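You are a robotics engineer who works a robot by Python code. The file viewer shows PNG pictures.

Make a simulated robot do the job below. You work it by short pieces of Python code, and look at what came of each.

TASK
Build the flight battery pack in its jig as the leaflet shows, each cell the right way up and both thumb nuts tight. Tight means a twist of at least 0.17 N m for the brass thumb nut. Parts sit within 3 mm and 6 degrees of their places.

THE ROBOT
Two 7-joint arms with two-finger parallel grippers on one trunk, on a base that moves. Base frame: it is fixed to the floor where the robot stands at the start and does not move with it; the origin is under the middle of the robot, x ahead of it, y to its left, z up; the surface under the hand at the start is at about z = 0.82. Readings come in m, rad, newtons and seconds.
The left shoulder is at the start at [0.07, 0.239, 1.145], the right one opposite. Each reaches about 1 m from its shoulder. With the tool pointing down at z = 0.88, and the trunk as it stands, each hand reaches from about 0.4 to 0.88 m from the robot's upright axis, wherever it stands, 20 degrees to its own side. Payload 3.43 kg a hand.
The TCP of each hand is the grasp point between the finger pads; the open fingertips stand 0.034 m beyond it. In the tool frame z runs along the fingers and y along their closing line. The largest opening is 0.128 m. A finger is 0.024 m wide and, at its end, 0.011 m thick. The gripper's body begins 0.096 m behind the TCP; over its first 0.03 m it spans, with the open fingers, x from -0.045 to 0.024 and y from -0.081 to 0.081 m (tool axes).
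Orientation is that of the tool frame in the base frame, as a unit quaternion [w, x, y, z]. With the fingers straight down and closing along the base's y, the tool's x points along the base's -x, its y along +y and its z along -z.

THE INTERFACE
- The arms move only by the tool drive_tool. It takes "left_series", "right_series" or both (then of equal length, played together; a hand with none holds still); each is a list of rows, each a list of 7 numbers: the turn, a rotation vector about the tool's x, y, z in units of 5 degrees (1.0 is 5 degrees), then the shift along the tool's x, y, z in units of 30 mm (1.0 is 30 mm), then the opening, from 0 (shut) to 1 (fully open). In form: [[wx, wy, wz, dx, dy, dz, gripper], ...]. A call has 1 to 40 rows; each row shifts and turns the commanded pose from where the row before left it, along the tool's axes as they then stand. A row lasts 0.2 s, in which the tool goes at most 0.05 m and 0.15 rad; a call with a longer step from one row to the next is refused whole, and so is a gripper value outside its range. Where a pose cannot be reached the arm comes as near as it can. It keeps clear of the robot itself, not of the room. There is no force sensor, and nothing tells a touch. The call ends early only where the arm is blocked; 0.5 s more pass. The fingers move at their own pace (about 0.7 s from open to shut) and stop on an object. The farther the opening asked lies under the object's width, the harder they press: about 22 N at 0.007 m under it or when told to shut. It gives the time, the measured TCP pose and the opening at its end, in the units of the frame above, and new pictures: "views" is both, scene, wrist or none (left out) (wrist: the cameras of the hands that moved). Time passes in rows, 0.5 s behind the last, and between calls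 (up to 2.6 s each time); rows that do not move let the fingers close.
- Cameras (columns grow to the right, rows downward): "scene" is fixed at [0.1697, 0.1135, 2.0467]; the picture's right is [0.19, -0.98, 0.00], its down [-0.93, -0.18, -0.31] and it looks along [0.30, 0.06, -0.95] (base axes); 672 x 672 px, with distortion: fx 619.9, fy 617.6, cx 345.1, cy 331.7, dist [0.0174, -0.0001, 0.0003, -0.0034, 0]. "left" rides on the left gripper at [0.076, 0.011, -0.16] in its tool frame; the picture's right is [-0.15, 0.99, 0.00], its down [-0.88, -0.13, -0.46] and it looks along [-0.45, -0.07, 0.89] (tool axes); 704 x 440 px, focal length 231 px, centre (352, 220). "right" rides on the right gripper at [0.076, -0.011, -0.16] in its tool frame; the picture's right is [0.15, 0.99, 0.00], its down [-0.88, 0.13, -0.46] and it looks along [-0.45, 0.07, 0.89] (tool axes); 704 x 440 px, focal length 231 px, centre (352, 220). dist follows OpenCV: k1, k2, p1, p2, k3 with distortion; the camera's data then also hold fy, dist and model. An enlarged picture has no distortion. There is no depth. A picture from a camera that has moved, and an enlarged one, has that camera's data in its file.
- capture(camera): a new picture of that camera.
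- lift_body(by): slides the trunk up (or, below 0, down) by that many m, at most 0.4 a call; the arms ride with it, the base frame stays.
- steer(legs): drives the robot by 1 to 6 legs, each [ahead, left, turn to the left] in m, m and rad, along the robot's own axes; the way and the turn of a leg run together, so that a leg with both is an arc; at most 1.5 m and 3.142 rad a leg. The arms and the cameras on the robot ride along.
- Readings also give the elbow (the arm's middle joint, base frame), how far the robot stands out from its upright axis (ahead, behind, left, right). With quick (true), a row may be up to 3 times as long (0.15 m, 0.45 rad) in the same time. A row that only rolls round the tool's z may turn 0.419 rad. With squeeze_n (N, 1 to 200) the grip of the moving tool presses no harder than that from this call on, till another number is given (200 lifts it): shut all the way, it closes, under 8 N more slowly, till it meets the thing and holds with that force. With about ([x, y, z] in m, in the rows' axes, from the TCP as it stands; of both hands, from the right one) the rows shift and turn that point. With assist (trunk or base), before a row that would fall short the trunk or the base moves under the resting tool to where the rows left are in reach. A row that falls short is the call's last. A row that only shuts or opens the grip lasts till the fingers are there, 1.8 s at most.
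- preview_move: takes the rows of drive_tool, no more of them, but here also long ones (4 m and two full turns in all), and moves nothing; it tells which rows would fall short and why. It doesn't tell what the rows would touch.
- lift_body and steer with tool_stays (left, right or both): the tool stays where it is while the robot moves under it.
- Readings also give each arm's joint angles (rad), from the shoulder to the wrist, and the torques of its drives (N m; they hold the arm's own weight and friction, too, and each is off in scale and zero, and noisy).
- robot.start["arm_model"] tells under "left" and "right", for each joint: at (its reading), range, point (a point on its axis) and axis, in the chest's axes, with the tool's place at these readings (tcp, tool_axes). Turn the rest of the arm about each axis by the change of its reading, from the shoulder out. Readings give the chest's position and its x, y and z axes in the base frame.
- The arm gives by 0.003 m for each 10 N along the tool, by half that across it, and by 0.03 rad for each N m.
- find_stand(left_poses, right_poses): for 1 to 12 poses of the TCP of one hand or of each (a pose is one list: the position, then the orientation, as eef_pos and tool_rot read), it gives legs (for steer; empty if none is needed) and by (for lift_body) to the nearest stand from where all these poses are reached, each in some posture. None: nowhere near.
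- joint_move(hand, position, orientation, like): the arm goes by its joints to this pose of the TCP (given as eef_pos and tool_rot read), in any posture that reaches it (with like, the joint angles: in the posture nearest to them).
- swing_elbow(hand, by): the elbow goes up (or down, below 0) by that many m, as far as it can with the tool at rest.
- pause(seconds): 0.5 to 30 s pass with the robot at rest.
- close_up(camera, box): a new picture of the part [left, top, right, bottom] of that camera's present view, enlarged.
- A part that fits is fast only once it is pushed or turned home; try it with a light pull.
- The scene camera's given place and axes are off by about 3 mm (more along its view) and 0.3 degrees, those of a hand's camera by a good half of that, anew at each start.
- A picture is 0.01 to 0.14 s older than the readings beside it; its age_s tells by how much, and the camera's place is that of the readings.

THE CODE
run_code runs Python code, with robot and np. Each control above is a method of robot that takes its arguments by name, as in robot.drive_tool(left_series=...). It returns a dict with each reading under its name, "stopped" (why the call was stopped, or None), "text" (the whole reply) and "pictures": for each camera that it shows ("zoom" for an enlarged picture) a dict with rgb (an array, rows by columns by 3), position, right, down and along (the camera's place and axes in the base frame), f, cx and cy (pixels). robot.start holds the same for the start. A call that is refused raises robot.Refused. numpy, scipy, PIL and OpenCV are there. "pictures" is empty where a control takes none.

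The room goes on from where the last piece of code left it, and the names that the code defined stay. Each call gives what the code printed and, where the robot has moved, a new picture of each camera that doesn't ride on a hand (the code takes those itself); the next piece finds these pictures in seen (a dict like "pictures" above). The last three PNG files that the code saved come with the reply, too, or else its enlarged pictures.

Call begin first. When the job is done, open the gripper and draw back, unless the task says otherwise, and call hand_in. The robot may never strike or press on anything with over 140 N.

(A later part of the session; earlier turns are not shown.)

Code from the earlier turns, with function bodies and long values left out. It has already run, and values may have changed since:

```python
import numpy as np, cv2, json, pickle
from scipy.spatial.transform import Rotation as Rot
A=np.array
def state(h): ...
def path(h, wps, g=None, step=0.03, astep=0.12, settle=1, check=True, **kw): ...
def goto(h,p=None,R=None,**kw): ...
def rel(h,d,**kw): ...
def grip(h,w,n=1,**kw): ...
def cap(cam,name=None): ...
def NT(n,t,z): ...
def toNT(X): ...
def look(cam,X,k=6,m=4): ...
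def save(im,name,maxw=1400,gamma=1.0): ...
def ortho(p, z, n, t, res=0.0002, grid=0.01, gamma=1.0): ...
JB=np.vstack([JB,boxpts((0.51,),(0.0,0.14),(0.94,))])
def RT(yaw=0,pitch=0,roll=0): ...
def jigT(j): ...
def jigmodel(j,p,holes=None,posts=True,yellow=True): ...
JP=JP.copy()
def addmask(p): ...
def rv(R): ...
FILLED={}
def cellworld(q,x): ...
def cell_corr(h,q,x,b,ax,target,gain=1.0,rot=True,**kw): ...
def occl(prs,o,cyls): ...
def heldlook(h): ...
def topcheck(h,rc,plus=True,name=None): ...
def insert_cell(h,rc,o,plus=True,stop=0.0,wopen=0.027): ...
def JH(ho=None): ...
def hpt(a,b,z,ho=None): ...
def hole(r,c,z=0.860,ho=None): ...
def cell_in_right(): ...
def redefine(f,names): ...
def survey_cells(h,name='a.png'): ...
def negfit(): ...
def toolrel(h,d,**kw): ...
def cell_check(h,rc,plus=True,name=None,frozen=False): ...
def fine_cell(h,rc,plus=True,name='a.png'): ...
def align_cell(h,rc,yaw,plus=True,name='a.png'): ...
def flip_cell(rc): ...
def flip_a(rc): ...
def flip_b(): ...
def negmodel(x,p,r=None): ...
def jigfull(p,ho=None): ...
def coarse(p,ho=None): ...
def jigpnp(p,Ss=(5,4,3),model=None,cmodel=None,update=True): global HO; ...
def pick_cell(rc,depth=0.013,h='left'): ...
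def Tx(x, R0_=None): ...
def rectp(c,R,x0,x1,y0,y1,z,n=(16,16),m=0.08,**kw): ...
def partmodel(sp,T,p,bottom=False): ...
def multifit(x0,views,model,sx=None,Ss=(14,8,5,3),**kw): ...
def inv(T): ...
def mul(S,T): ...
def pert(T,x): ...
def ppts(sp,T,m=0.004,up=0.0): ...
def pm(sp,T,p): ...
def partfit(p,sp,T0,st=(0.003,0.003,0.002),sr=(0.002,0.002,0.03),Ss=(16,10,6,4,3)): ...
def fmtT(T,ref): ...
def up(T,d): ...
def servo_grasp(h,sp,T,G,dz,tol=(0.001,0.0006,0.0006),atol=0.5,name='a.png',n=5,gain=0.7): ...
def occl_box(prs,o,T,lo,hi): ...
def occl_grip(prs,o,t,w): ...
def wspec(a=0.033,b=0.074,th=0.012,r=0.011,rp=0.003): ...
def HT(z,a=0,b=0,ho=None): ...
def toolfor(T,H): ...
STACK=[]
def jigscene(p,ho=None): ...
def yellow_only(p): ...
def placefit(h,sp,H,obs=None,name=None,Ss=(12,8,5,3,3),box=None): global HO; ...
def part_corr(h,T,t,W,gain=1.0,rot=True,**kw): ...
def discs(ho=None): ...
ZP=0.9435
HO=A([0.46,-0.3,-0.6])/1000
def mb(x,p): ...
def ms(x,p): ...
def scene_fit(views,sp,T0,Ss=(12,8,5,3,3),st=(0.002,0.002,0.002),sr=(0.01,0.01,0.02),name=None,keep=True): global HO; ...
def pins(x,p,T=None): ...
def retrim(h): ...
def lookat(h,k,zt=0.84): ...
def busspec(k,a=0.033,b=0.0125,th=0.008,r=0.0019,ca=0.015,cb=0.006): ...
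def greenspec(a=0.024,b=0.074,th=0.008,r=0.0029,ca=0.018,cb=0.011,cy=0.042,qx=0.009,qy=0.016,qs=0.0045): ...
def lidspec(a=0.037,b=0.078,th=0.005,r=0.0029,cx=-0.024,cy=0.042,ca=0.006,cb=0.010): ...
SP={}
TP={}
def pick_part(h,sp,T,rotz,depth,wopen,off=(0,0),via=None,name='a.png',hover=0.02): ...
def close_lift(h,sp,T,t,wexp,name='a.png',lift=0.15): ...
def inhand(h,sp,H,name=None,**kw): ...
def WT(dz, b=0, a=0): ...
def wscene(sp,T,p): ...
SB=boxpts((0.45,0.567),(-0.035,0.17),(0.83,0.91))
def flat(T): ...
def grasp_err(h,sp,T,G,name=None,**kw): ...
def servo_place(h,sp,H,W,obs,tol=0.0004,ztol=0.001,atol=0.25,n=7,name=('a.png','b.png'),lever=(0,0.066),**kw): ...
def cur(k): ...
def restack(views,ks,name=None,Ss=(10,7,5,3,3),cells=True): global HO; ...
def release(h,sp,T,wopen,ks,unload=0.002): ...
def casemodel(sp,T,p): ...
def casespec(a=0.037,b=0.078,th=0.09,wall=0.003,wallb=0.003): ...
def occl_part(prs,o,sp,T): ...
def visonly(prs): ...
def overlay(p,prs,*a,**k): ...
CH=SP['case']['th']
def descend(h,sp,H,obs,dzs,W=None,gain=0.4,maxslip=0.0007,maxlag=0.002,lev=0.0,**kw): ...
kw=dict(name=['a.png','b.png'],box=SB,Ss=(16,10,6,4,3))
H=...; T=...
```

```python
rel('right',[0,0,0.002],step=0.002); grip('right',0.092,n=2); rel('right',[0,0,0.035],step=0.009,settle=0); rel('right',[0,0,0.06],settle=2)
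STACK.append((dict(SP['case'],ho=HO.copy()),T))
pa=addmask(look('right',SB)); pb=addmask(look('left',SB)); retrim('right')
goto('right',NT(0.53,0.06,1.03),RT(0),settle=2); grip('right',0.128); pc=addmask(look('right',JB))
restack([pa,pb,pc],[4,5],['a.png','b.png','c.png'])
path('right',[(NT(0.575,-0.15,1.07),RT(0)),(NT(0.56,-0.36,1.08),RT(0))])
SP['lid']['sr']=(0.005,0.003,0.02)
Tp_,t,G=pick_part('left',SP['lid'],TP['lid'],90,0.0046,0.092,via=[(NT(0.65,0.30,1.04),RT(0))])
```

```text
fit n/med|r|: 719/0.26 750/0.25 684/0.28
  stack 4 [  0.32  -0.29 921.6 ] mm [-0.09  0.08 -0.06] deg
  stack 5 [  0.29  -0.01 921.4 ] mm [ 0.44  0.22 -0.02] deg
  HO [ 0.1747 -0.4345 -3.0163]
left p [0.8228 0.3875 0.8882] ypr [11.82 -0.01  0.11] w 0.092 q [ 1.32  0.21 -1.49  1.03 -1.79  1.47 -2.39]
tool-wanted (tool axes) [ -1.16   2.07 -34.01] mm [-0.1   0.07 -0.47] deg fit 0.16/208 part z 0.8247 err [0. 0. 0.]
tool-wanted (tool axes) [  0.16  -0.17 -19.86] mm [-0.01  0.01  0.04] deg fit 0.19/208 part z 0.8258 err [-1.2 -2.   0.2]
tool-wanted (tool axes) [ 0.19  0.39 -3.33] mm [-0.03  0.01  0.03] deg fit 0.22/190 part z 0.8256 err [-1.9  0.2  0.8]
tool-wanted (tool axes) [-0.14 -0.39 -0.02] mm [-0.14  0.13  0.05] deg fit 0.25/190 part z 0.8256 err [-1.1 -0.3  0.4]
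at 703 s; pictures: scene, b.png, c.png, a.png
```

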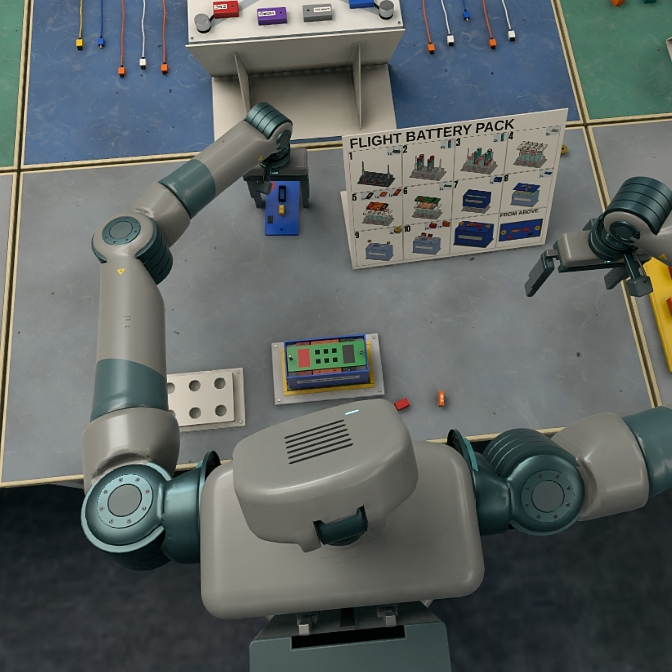

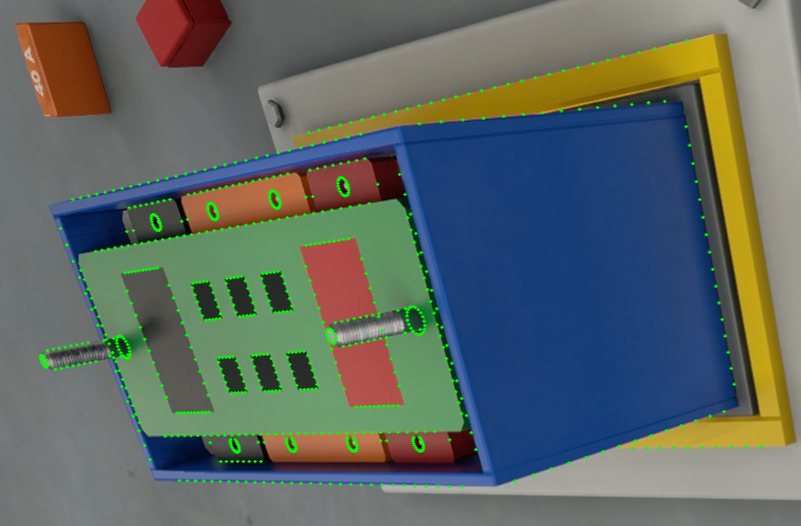

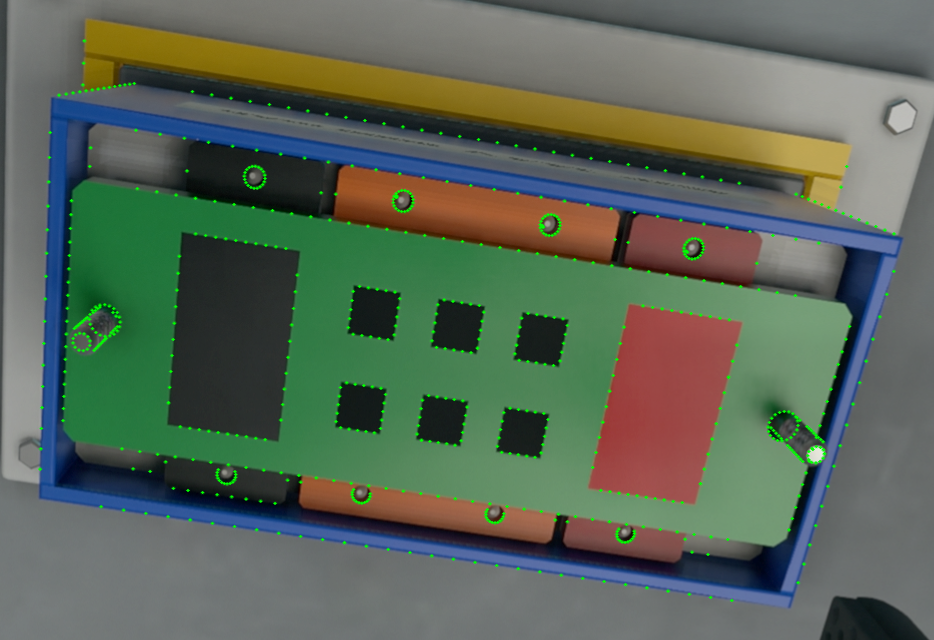

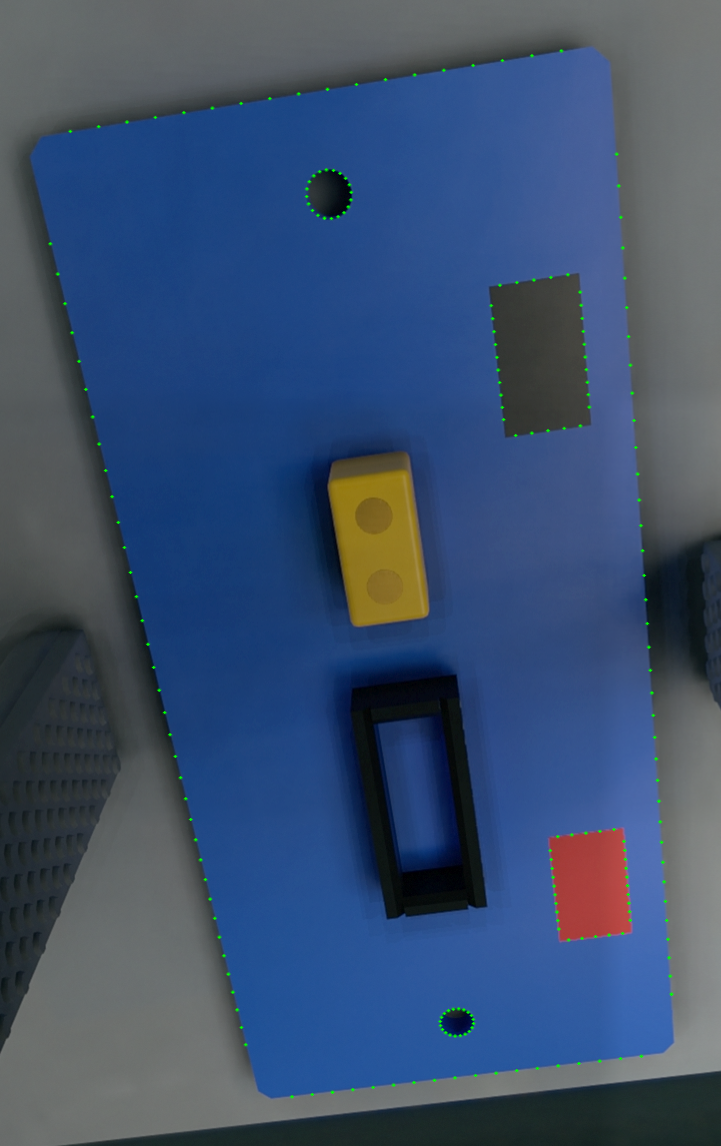

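```python
rel('left',[0,0,-0.0007],settle=2)
Tp_,t,w=grasp_err('left',SP['lid'],Tp_,G)
H=close_lift('left',SP['lid'],Tp_,t,0.0735,name='a.png',lift=0.03)
H=inhand('left',SP['lid'],H,'a.png'); print(H[0])
```

```text
tool-wanted (tool axes) [-0.37 -0.13  1.15] mm [-0.11  0.1   0.04] deg fit 0.25/190 part z 0.8268 err [-1.6  0.5 -0.6]
width 0.0732
in hand change [ 0.09 -0.05  0.07] mm [0.04 0.14 0.02] deg fit 0.27/173 w 0.0732
in hand change [ 0.    0.07 -0.24] mm [0.1  0.13 0.01] deg fit 0.35/168 w 0.0732
[ 0.0003 -0.0006  0.0284]
at 706 s; pictures: scene, a.png
```

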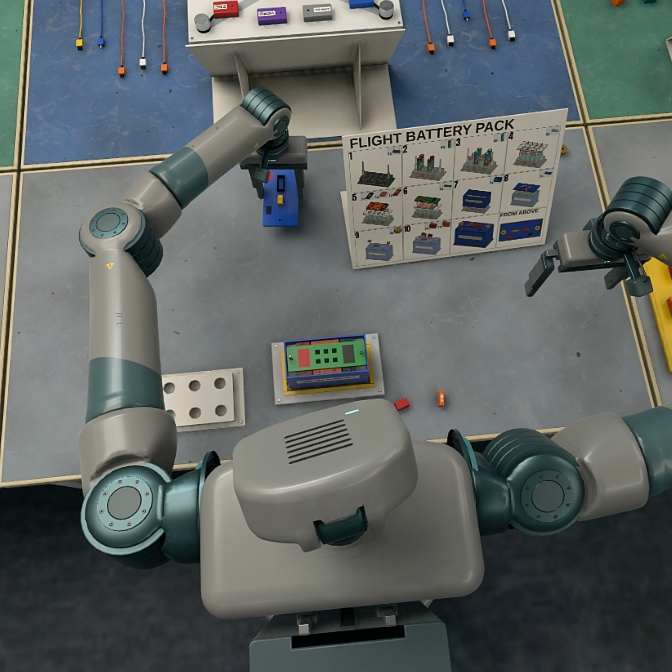

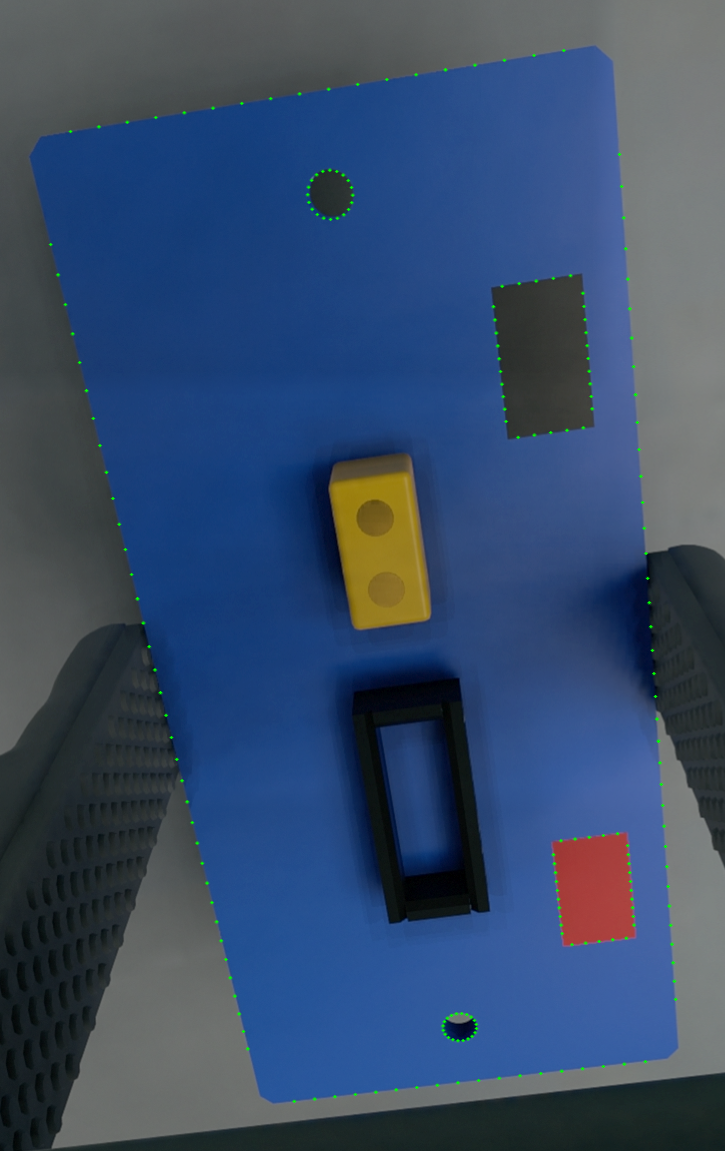

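```python
LT=SP['lid']['th']=0.006
rel('left',[0,0,0.11])
w=toolfor(HT(ZP+LT+0.025),H); print(rv(w[1]@RT(0).T),toNT(w[0]))
path('left',[(NT(0.72,0.20,1.03),RT(20)),(NT(0.60,0.14,1.03),RT(70)),up(w,0.025)],settle=1); retrim('left'); goto('left',*w,settle=2); state('left')
goto('right',NT(0.57,-0.18,1.0),RT(0,0,35),settle=2); state('right')
def servo_place(h,sp,H,W,obs,tol=0.0004,ztol=0.001,atol=0.25,n=7,name=('a.png','b.png'),lever=(0,0.066),**kw):
    for i in range(n):
        T,H,t=placefit(h,sp,H,obs,name,**kw); Wt=W() if callable(W) else W
        assert placefit.med<0.7
        L=[A([s*lever[0],s*lever[1],-sp['th']]) for s in (1,-1)]
        e=[Wt[1].T@(T[0]+T[1]@l-Wt[0]-Wt[1]@l) for l in L]
        a=rv(Wt[1].T@T[1]); m=max(np.linalg.norm(x[:2]) for x in e); dz=(e[0][2]+e[1][2])/2
        print('   ends',np.round(e[0]*1000,2),np.round(e[1]*1000,2))
        if m<tol and abs(dz)<ztol and np.abs(a[:2]).max()<2*atol: return T,H,t
        if i==n-1: break
        v=np.where(np.abs(a)>A([0.45,0.45,0.3]),a,0); keep=Wt[1]@Rot.from_rotvec(np.radians(a-v)).as_matrix()
        lo=Wt[0]-Wt[1][:,2]*sp['th']
        part_corr(h,T,t,(lo+keep[:,2]*sp['th'],keep),gain=0.55 if max(m,abs(dz))<0.003 else 0.9,step=0.008)
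    print('not converged'); return T,H,t
T,H,t=servo_place('left',SP['lid'],H,lambda:HT(ZP+LT+0.003),'right',tol=0.0006,ztol=0.0015,box=SB,Ss=(16,10,6,4,3))
```

```text
[-0.3237 -0.0303 89.7571] [0.5081 0.0675 1.0029]
left p [0.4652 0.2076 1.0039] ypr [106.67   0.21  -0.3 ] w 0.0732 q [ 1.41  0.23 -1.5   2.36 -1.67  1.7   0.56]
right p [ 0.5954 -0.0115  1.0018] ypr [16.27 -0.41 34.87] w 0.1279 q [ 1.56  1.32 -1.81  2.33 -1.37  0.88 -2.28]
part [ -2.94  -1.2  974.4 ] mm [ 0.08 -0.02  0.38] deg | slip [-0.01 -0.08  0.09] mm [-0.13  0.21 -0.  ] deg | fit 0.36/211 0.36/578 | HO [ 0.16 -0.21 -3.68] dx 1.4 err [-2.7 -1.5  0.9] tq [22.15 -0.75  9.08]
   ends [-3.37 -1.2  21.99] [-2.5  -1.19 21.81]
part [  0.91  -0.35 954.27] mm [ 0.18  0.19 -0.19] deg | slip [-0.    0.02 -0.04] mm [0.07 0.05 0.01] deg | fit 0.34/202 0.38/390 | HO [ 0.08 -0.32 -2.7 ] dx 1.4 err [-1.3 -1.2 -0.9] tq [21.6  -0.84  8.72]
   ends [ 1.11 -0.33  1.98] [ 0.68 -0.33  1.56]
part [  0.92  -0.05 953.51] mm [ 0.18  0.21 -0.21] deg | slip [ 0.   -0.    0.01] mm [-0.03  0.02 -0.  ] deg | fit 0.34/200 0.37/389 | HO [ 0.02 -0.34 -1.96] dx 1.5 err [ 1.3 -1.9 -0.6] tq [22.13  0.05  8.55]
   ends [ 1.14 -0.03  1.22] [ 0.65 -0.03  0.81]
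part [  0.17   0.24 953.37] mm [ 0.16  0.18 -0.26] deg | slip [ 0.01 -0.02  0.07] mm [-0.01 -0.02 -0.  ] deg | fit 0.37/198 0.38/387 | HO [ 0.   -0.35 -1.58] dx 1.2 err [-1.6 -1.4  0.3] tq [22.25 -1.41  8.82]
   ends [0.44 0.26 1.06] [-0.15  0.26  0.68]
at 719 s; pictures: scene, a.png, b.png
```

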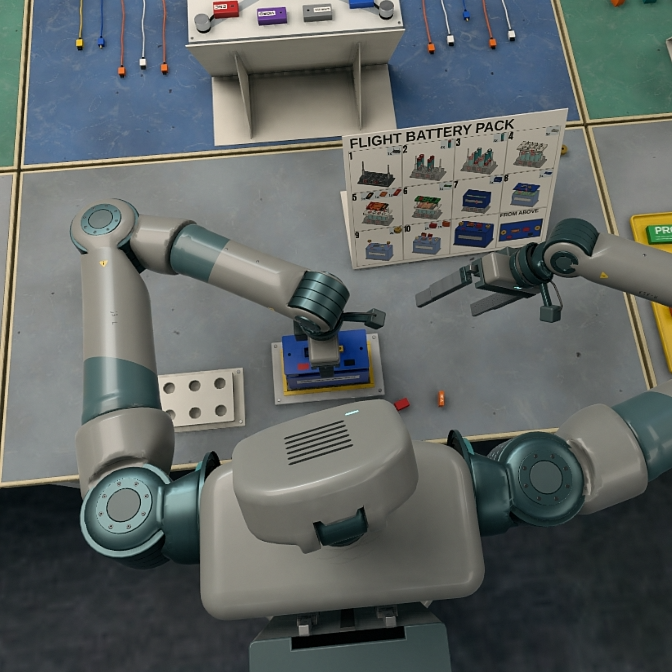

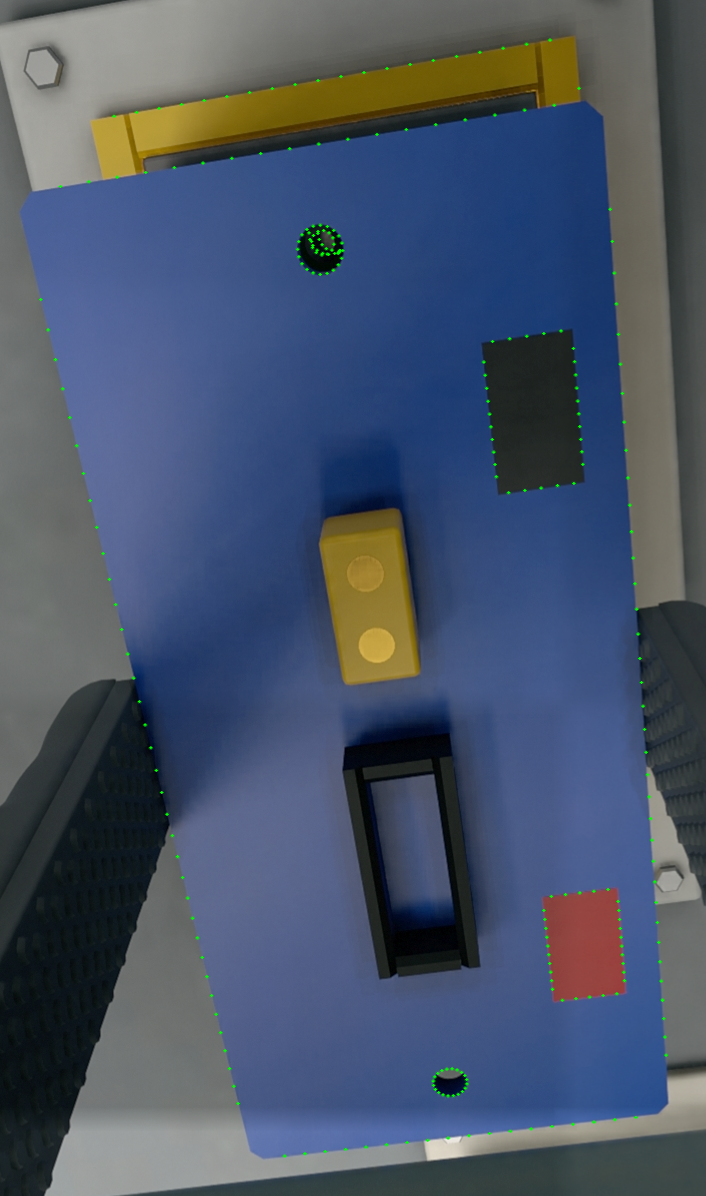

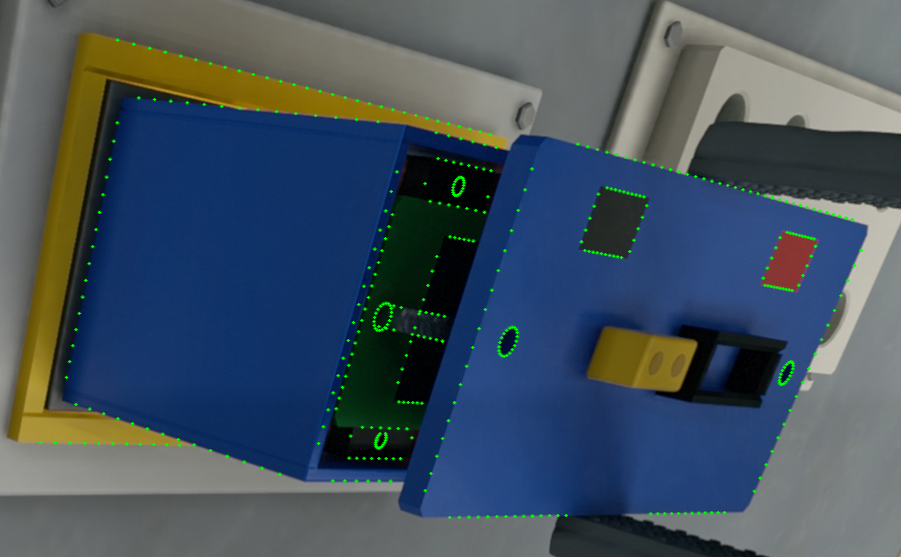

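```python
T,H,t=descend('left',SP['lid'],H,'right',[0.003,0.002,0.002,0.004,0.006,0.005,0.002,0.0015,0.0015,0.001,0.001],gain=0.3,**kw)
```

```text
part [  0.15   0.33 953.22] mm [ 0.18  0.18 -0.26] deg | slip [ 0.    0.01 -0.01] mm [ 0.02 -0.01  0.01] deg | fit 0.33/200 0.36/391 | HO [-0.   -0.42 -1.39] dx 1.1 err [-1.6 -1.4  0.3] tq [22.25 -1.41  8.82]
part [ -0.46   0.53 949.91] mm [ 0.19  0.2  -0.26] deg | slip [-0.01 -0.01 -0.02] mm [-0.05  0.07 -0.  ] deg | fit 0.35/214 0.43/370 | HO [-0.02 -0.36 -1.43] dx 1.8 err [-2.4  1.3 -0.4] tq [22.99 -0.93  9.16]
   lag -0.3 slip 0.02 mm 0.07 deg low point [ -0.46   0.53 949.91]
part [ -0.06   0.58 948.81] mm [ 0.01  0.2  -0.3 ] deg | slip [0.01 0.01 0.06] mm [ 0.03 -0.07 -0.01] deg | fit 0.32/217 0.39/360 | HO [-0.05 -0.23 -0.81] dx 1.5 err [-1.7 -0.7 -0.4] tq [22.13 -0.32  7.63]
   lag 0.6 slip 0.04 mm 0.02 deg low point [ -0.06   0.58 948.81]
part [  0.07   0.51 945.19] mm [ 0.18  0.15 -0.21] deg | slip [ 0.   -0.02 -0.03] mm [0.02 0.01 0.  ] deg | fit 0.33/219 0.32/311 | HO [-0.03 -0.3  -1.7 ] dx 1.4 err [-1.1  0.6 -0.3] tq [21.78  0.55  8.64]
   lag -1.0 slip 0.03 mm 0.01 deg low point [  0.07   0.51 945.19]
part [ -0.08   0.59 940.29] mm [ 0.15  0.2  -0.19] deg | slip [-0.01  0.06 -0.21] mm [-0.07 -0.03 -0.  ] deg | fit 0.30/222 0.37/303 | HO [ 0.02 -0.39 -2.53] dx 1.3 err [-1.9  0.5 -1.6] tq [22.22 -0.16  7.71]
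   lag -1.9 slip 0.21 mm 0.07 deg low point [ -0.08   0.59 940.29]
part [  0.09  -0.05 933.82] mm [ 0.22  0.21 -0.15] deg | slip [ 0.01 -0.03  0.05] mm [ 0.07  0.04 -0.02] deg | fit 0.32/227 0.46/309 | HO [ 0.04 -0.41 -2.54] dx 1.1 err [-1.5 -0.4 -0.5] tq [21.93 -0.47  9.18]
   lag -2.4 slip 0.15 mm 0.03 deg low point [  0.09  -0.06 933.82]
part [  0.16  -0.55 930.85] mm [ 0.21  0.29 -0.13] deg | slip [-0.01  0.02 -0.06] mm [0.02 0.1  0.02] deg | fit 0.34/223 0.44/313 | HO [ 0.09 -0.25 -3.39] dx 1.7 err [-0.9  0.6 -0.8] tq [22.42 -1.21  8.43]
   lag -0.4 slip 0.22 mm 0.12 deg low point [  0.16  -0.55 930.85]
part [ -0.41  -0.3  928.46] mm [ 0.12  0.41 -0.13] deg | slip [ 0.01 -0.01 -0.03] mm [-0.03  0.07 -0.01] deg | fit 0.31/219 0.40/301 | HO [ 0.16 -0.28 -3.47] dx 1.7 err [-1.4 -0.3 -1.6] tq [21.98 -0.68  8.76]
   lag -0.8 slip 0.24 mm 0.19 deg low point [ -0.41  -0.3  928.46]
part [ -0.22  -0.21 928.46] mm [ 0.09  0.56 -0.14] deg | slip [ 0.01 -0.02  0.04] mm [0.02 0.04 0.  ] deg | fit 0.34/218 0.40/300 | HO [ 0.2  -0.26 -3.67] dx 1.6 err [-1.2 -0.2 -0.3] tq [21.5  -1.36  8.03]
   lag 0.7 slip 0.20 mm 0.23 deg low point [ -0.22  -0.21 928.46]
part [ -0.23  -0.22 928.54] mm [ 0.09  0.57 -0.13] deg | slip [-0.    0.    0.01] mm [0.   0.02 0.  ] deg | fit 0.37/219 0.38/307 | HO [ 0.24 -0.25 -3.75] dx 1.8 err [-1.3 -0.3  1.2] tq [20.72 -0.95  6.28]
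   lag 2.3 slip 0.20 mm 0.25 deg low point [ -0.24  -0.22 928.54]
HALT
at 727 s; pictures: scene, a.png, b.png
```

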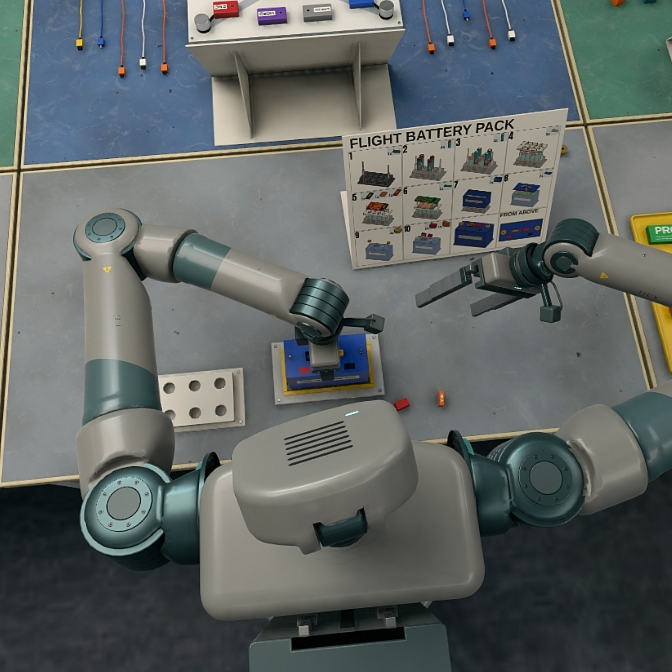

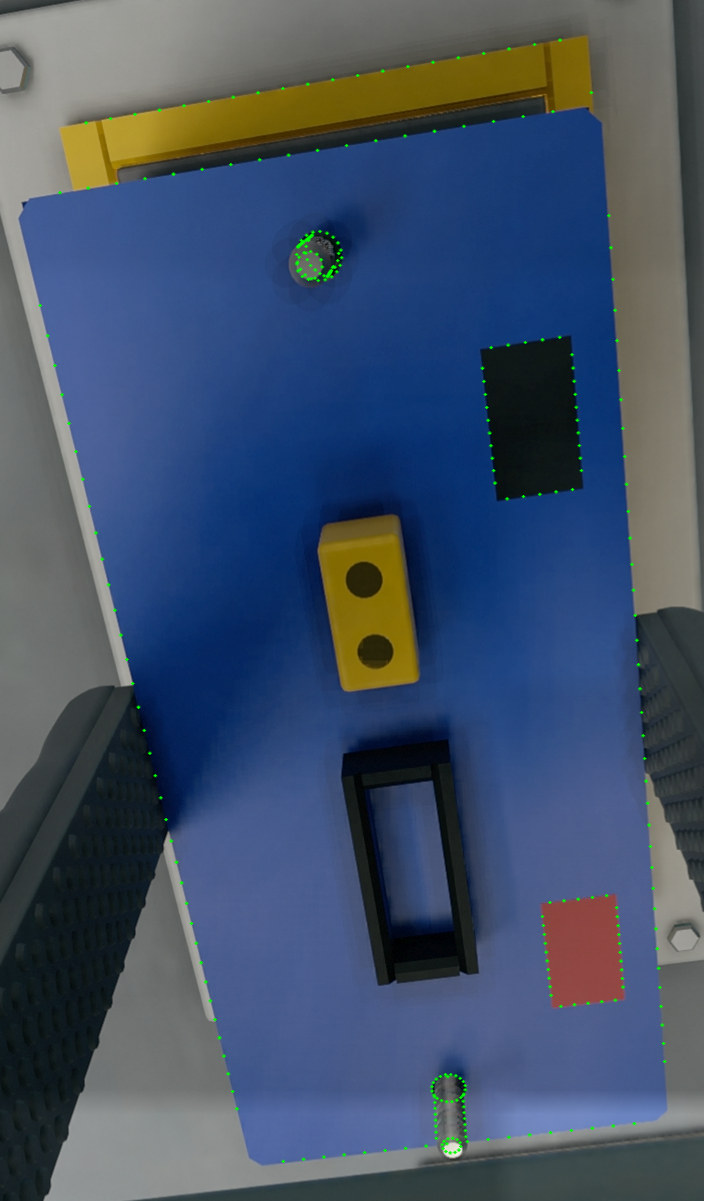

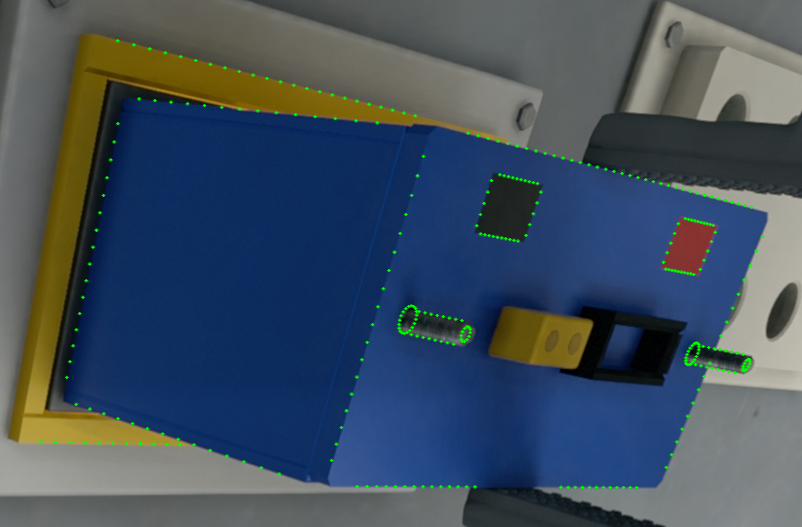

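```python
rel('left',[0,0,0.002],step=0.002); grip('left',0.088,n=2); rel('left',[0,0,0.02],step=0.007,settle=0); rel('left',[0,0,0.03],settle=2)
STACK.append((dict(SP['lid'],ho=HO.copy(),occ=0.0003),T))
# inner parts are hidden now
STACK[:]=[STACK[5],STACK[6]]; FILLED0=dict(FILLED)
def jigscene(p,ho=None):
    j=JH(ho); o=p['position']
    out=jigmodel(j,p,holes=set(),yellow=False)+jigmodel(JP,p,holes=set(),posts=False)
    c,R=jigT(j); occl_box(out,o,(c,R),(-.0375,-.0785,0.836),(.0375,.0785,0.9295))
    for k,(sp,T) in enumerate(STACK):
        h0=sp.get('ho'); T2=T
        if h0 is not None: T2=mul(jigT(j),mul(inv(jigT(JH(h0))),T))
        m=pm(sp,T2,p)
        if 'wall' in sp: m=m[4:8]+m[16:]
        out+=m
    for f in EXTRA_OCC: f(out,o)
    return out
EXTRA_OCC=[]
VLid=[addmask(look('left',SB)),addmask(look('right',SB))]; retrim('left')
goto('right',NT(0.57,-0.30,1.06),RT(0))
for (n,t_,z,yaw,pi,ro) in [(0.53,0.07,1.0,0,0,0),(0.53,0.10,1.02,-90,0,0),(0.55,0.19,1.0,0,0,-30),(0.50,0.07,1.0,0,0,0)]:
    try: goto('left',NT(n,t_,z),RT(yaw,pi,ro),settle=3); grip('left',0.128)
    except RuntimeError as e: print(e); continue
    VLid.append(addmask(look('left',SB)))
restack(VLid,[0,1]); VLid=restack.views
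c=toNT(HT(0)[0]); save(ortho(VLid[2],0.928,(c[0]-.045,c[0]+.045),(c[1]-.085,c[1]+.085),res=0.000125,gamma=0.5),'a.png')
save(VLid[4],'b.png',gamma=0.5); save(VLid[3],'c.png',gamma=0.5)
```

```text
fit n/med|r|: 305/0.30 324/0.31 306/0.27 316/0.33 324/0.26 303/0.28
  stack 0 [  0.36  -0.09 920.33] mm [ 0.15  0.19 -0.05] deg
  stack 1 [ -0.04   0.04 927.29] mm [ 0.01  0.25 -0.19] deg
  HO [ 0.1728 -0.3143 -3.1745]
at 747 s; pictures: scene, a.png, b.png, c.png
```

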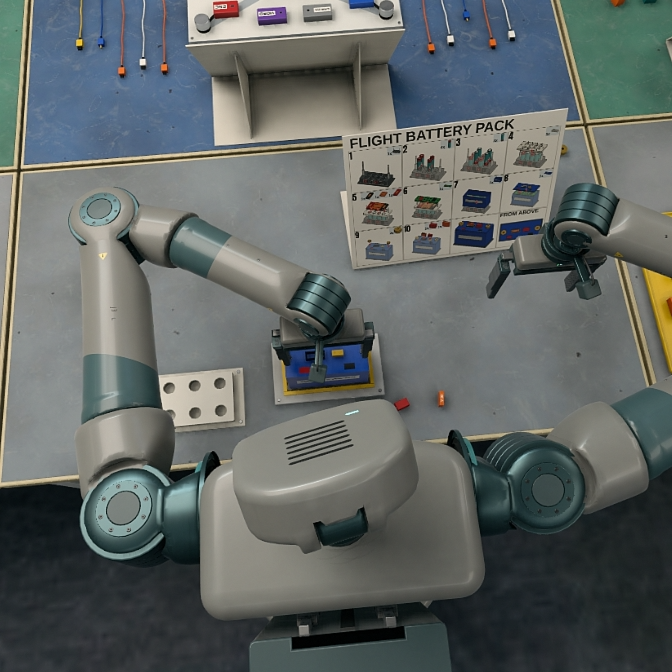

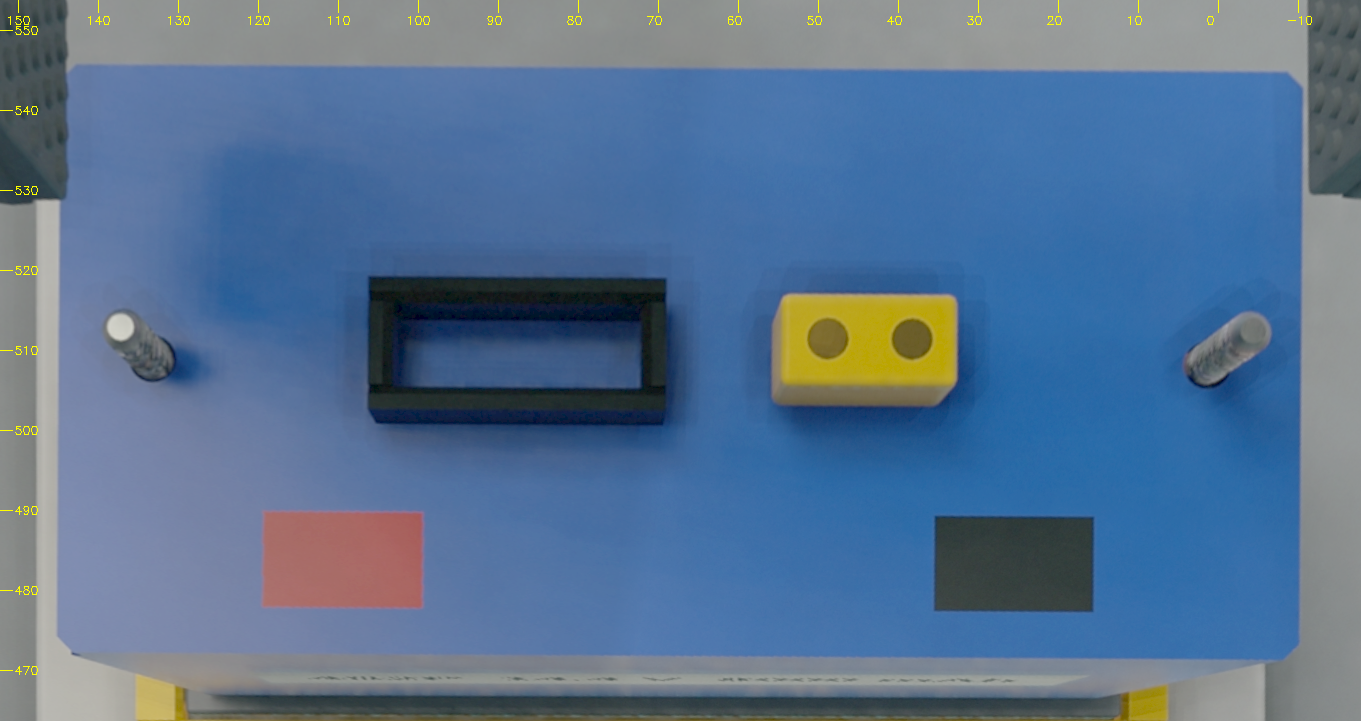

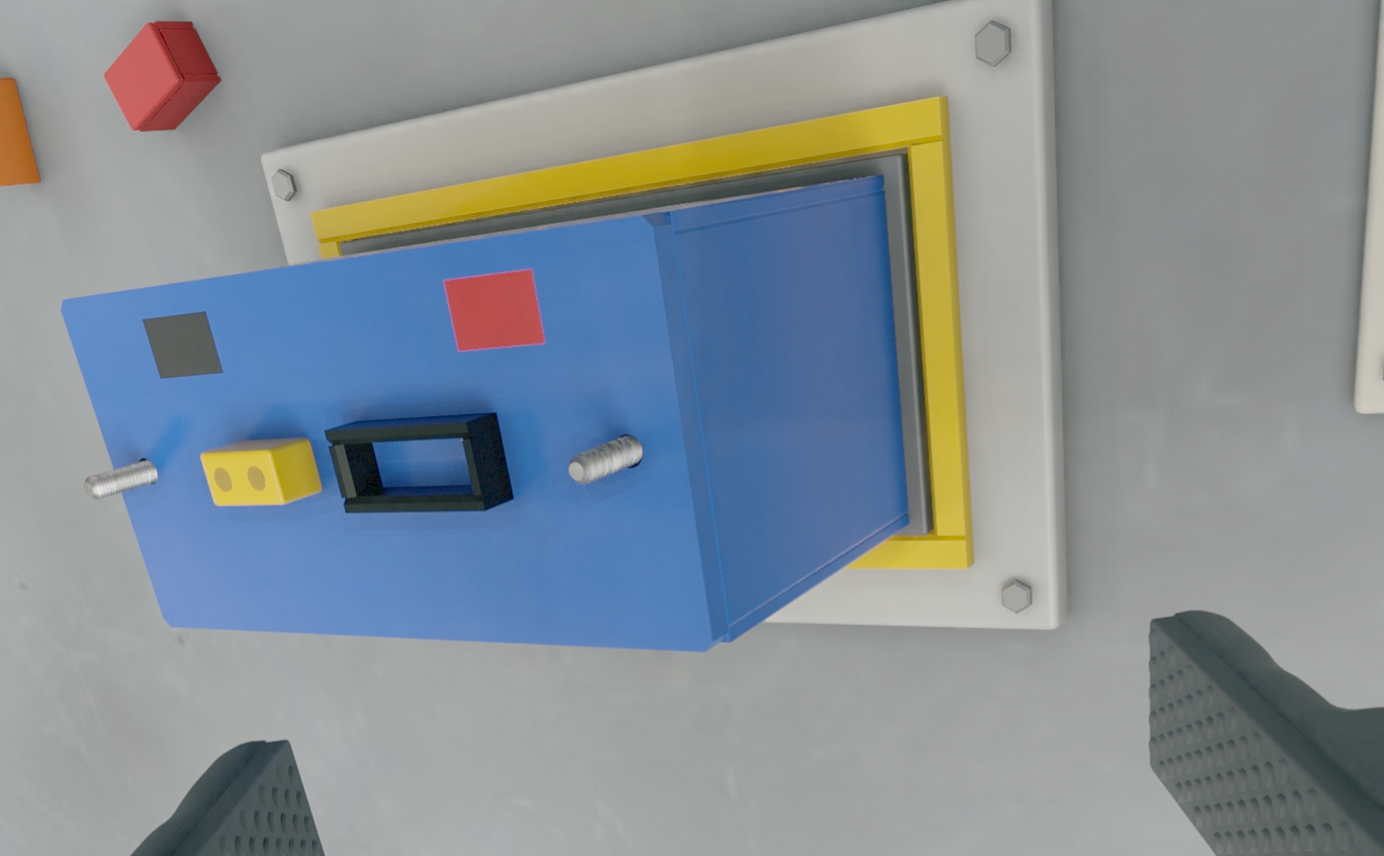

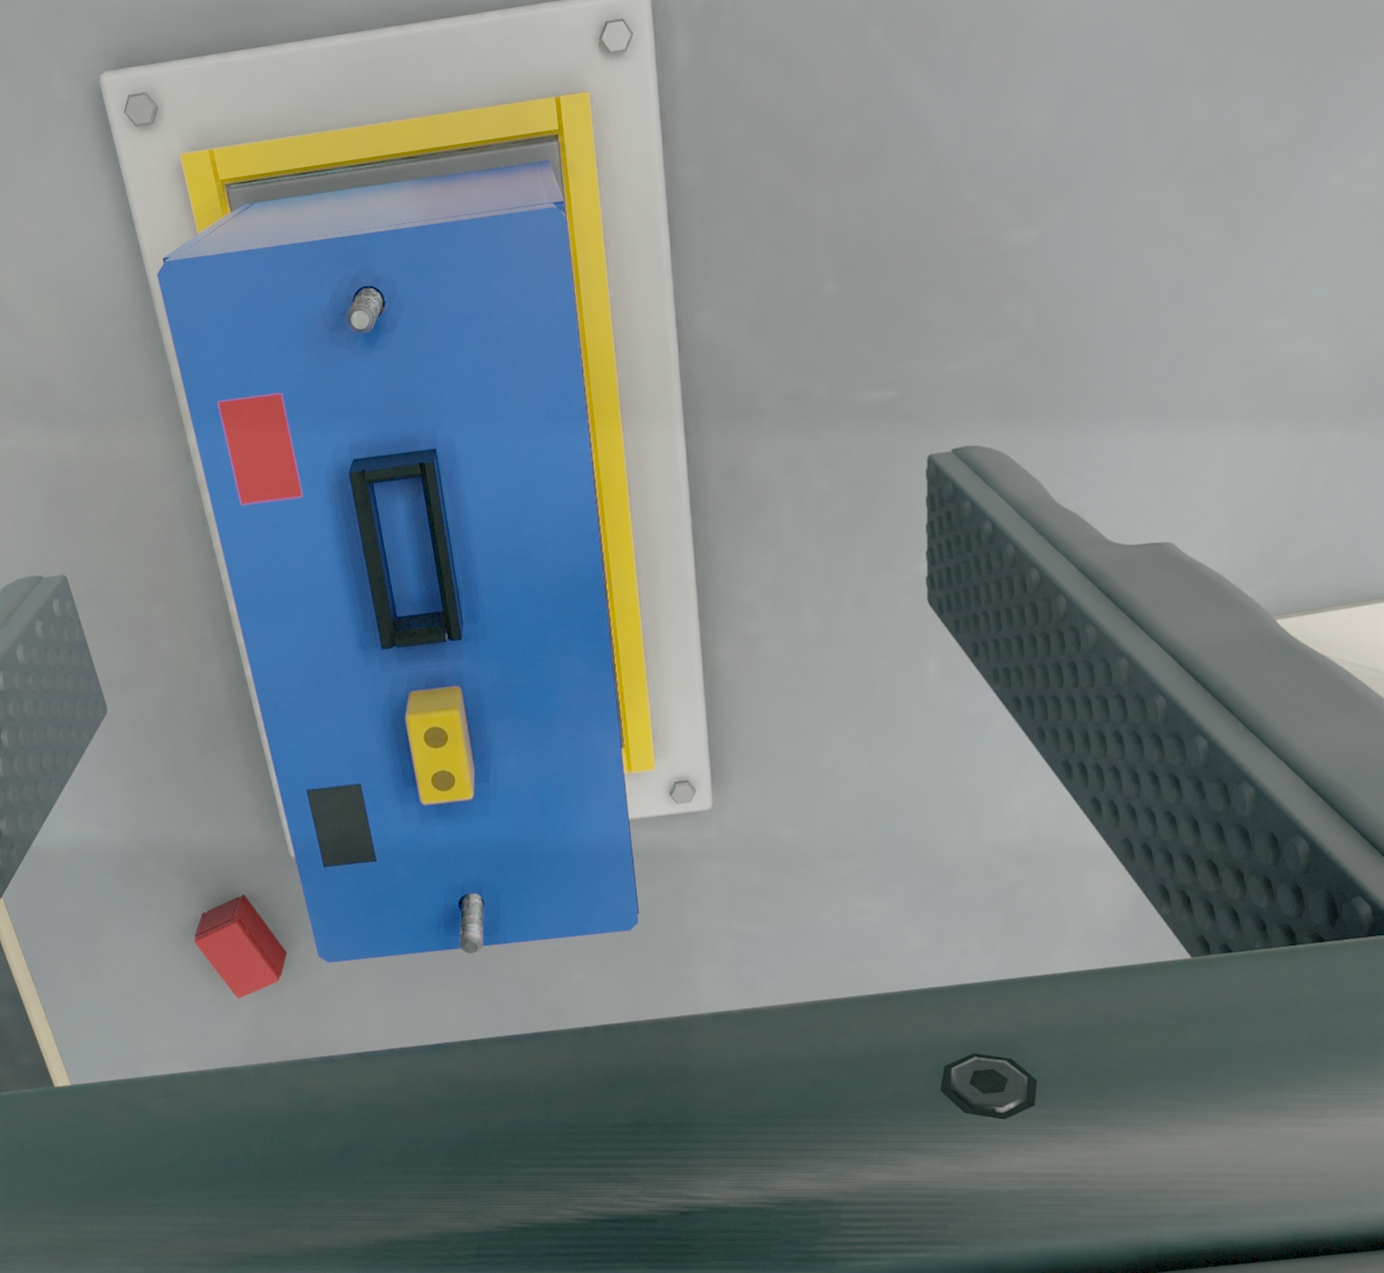

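```python
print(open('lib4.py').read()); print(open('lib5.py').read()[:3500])
p=cap('scene'); save(cv2.resize(p['rgb'],None,fx=2,fy=2,interpolation=cv2.INTER_CUBIC),'a.png')
p=cap('right'); save(cv2.resize(p['rgb'],None,fx=2,fy=2,interpolation=cv2.INTER_CUBIC),'b.png',maxw=1500)
state('left'); state('right')
```

```text
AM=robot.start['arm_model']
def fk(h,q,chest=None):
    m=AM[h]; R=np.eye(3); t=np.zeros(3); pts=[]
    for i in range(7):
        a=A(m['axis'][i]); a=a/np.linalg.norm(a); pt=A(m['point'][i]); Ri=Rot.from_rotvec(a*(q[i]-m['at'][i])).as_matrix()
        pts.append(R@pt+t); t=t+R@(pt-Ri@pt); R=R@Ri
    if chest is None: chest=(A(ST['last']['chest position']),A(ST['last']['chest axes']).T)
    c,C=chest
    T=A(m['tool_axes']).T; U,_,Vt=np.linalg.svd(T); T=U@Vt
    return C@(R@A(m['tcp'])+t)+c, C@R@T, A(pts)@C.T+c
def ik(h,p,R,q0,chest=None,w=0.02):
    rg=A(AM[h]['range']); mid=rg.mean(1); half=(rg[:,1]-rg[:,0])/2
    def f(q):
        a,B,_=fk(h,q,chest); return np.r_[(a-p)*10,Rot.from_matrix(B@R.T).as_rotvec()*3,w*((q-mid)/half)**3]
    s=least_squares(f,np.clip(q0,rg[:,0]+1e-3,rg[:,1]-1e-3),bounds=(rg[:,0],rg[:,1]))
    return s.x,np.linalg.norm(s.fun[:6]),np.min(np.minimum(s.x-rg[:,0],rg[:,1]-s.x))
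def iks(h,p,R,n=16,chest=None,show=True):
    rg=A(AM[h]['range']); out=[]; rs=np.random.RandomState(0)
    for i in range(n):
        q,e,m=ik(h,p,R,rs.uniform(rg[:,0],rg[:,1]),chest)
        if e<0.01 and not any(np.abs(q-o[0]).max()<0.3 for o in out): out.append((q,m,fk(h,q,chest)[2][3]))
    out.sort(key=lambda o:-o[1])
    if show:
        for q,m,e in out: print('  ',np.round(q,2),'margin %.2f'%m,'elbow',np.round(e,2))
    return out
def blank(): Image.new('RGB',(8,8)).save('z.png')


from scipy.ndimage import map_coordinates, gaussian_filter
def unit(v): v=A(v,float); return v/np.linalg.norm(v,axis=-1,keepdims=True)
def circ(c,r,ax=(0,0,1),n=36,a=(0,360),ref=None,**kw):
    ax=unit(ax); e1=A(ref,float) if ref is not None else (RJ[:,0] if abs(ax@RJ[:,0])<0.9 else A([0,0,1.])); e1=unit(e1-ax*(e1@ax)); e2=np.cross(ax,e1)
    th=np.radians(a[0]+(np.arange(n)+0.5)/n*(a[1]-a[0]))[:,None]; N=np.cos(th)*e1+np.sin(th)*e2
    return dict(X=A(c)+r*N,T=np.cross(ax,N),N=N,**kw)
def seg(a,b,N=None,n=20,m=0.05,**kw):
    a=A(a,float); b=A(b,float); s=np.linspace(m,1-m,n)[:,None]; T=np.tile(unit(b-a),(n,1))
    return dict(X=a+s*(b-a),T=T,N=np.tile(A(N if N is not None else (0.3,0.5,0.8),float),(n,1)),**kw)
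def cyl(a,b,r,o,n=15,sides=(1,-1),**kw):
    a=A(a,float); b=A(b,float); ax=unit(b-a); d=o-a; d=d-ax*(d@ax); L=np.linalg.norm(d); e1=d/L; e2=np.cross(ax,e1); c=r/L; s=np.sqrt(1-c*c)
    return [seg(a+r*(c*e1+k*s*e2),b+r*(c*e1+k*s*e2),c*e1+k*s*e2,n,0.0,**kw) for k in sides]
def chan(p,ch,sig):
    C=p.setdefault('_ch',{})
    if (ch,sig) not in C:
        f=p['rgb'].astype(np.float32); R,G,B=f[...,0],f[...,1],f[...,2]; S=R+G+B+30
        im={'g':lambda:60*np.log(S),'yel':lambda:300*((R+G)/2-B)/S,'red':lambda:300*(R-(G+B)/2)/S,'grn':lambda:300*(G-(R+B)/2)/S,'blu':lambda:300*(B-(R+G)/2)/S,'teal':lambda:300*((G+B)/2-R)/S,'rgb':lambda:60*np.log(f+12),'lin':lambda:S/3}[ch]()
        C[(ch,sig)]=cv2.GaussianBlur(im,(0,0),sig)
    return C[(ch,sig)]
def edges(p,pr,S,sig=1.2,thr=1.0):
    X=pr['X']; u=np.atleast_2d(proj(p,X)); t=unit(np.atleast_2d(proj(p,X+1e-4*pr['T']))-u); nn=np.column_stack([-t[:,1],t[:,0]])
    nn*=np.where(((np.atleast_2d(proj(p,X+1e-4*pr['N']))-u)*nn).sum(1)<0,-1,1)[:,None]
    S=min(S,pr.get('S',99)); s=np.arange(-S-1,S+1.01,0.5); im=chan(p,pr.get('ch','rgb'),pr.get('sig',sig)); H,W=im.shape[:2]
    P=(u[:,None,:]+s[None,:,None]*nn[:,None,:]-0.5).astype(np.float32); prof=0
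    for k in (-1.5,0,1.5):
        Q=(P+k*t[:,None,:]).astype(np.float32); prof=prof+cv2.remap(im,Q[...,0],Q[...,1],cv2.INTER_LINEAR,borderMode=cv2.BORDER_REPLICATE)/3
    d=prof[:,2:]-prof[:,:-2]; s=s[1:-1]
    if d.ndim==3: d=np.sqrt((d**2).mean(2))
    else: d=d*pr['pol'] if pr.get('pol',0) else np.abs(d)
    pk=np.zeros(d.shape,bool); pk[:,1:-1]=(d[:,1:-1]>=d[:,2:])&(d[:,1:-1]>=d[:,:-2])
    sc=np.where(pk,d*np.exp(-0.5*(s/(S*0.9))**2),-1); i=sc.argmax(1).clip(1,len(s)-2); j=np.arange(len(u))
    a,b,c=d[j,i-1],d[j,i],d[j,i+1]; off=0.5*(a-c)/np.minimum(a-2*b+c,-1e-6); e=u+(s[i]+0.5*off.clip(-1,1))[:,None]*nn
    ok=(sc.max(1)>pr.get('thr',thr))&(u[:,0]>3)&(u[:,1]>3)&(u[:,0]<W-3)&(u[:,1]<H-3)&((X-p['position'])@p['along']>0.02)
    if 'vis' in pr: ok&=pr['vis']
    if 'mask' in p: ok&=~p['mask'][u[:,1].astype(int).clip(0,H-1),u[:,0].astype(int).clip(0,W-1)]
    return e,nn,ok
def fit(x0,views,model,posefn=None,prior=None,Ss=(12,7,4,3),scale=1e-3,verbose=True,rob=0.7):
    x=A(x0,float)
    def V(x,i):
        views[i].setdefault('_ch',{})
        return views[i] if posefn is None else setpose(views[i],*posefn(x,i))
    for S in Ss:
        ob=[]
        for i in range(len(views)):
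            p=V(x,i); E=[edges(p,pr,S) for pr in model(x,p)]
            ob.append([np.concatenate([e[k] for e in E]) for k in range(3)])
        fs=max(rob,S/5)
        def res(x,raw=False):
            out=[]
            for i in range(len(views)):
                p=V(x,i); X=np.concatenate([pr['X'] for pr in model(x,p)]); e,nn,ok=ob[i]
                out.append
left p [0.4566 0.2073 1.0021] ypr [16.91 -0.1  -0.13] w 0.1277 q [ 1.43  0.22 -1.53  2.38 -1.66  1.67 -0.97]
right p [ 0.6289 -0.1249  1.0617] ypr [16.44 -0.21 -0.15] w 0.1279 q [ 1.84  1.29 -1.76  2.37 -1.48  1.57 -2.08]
at 747 s; pictures: a.png, b.png
```

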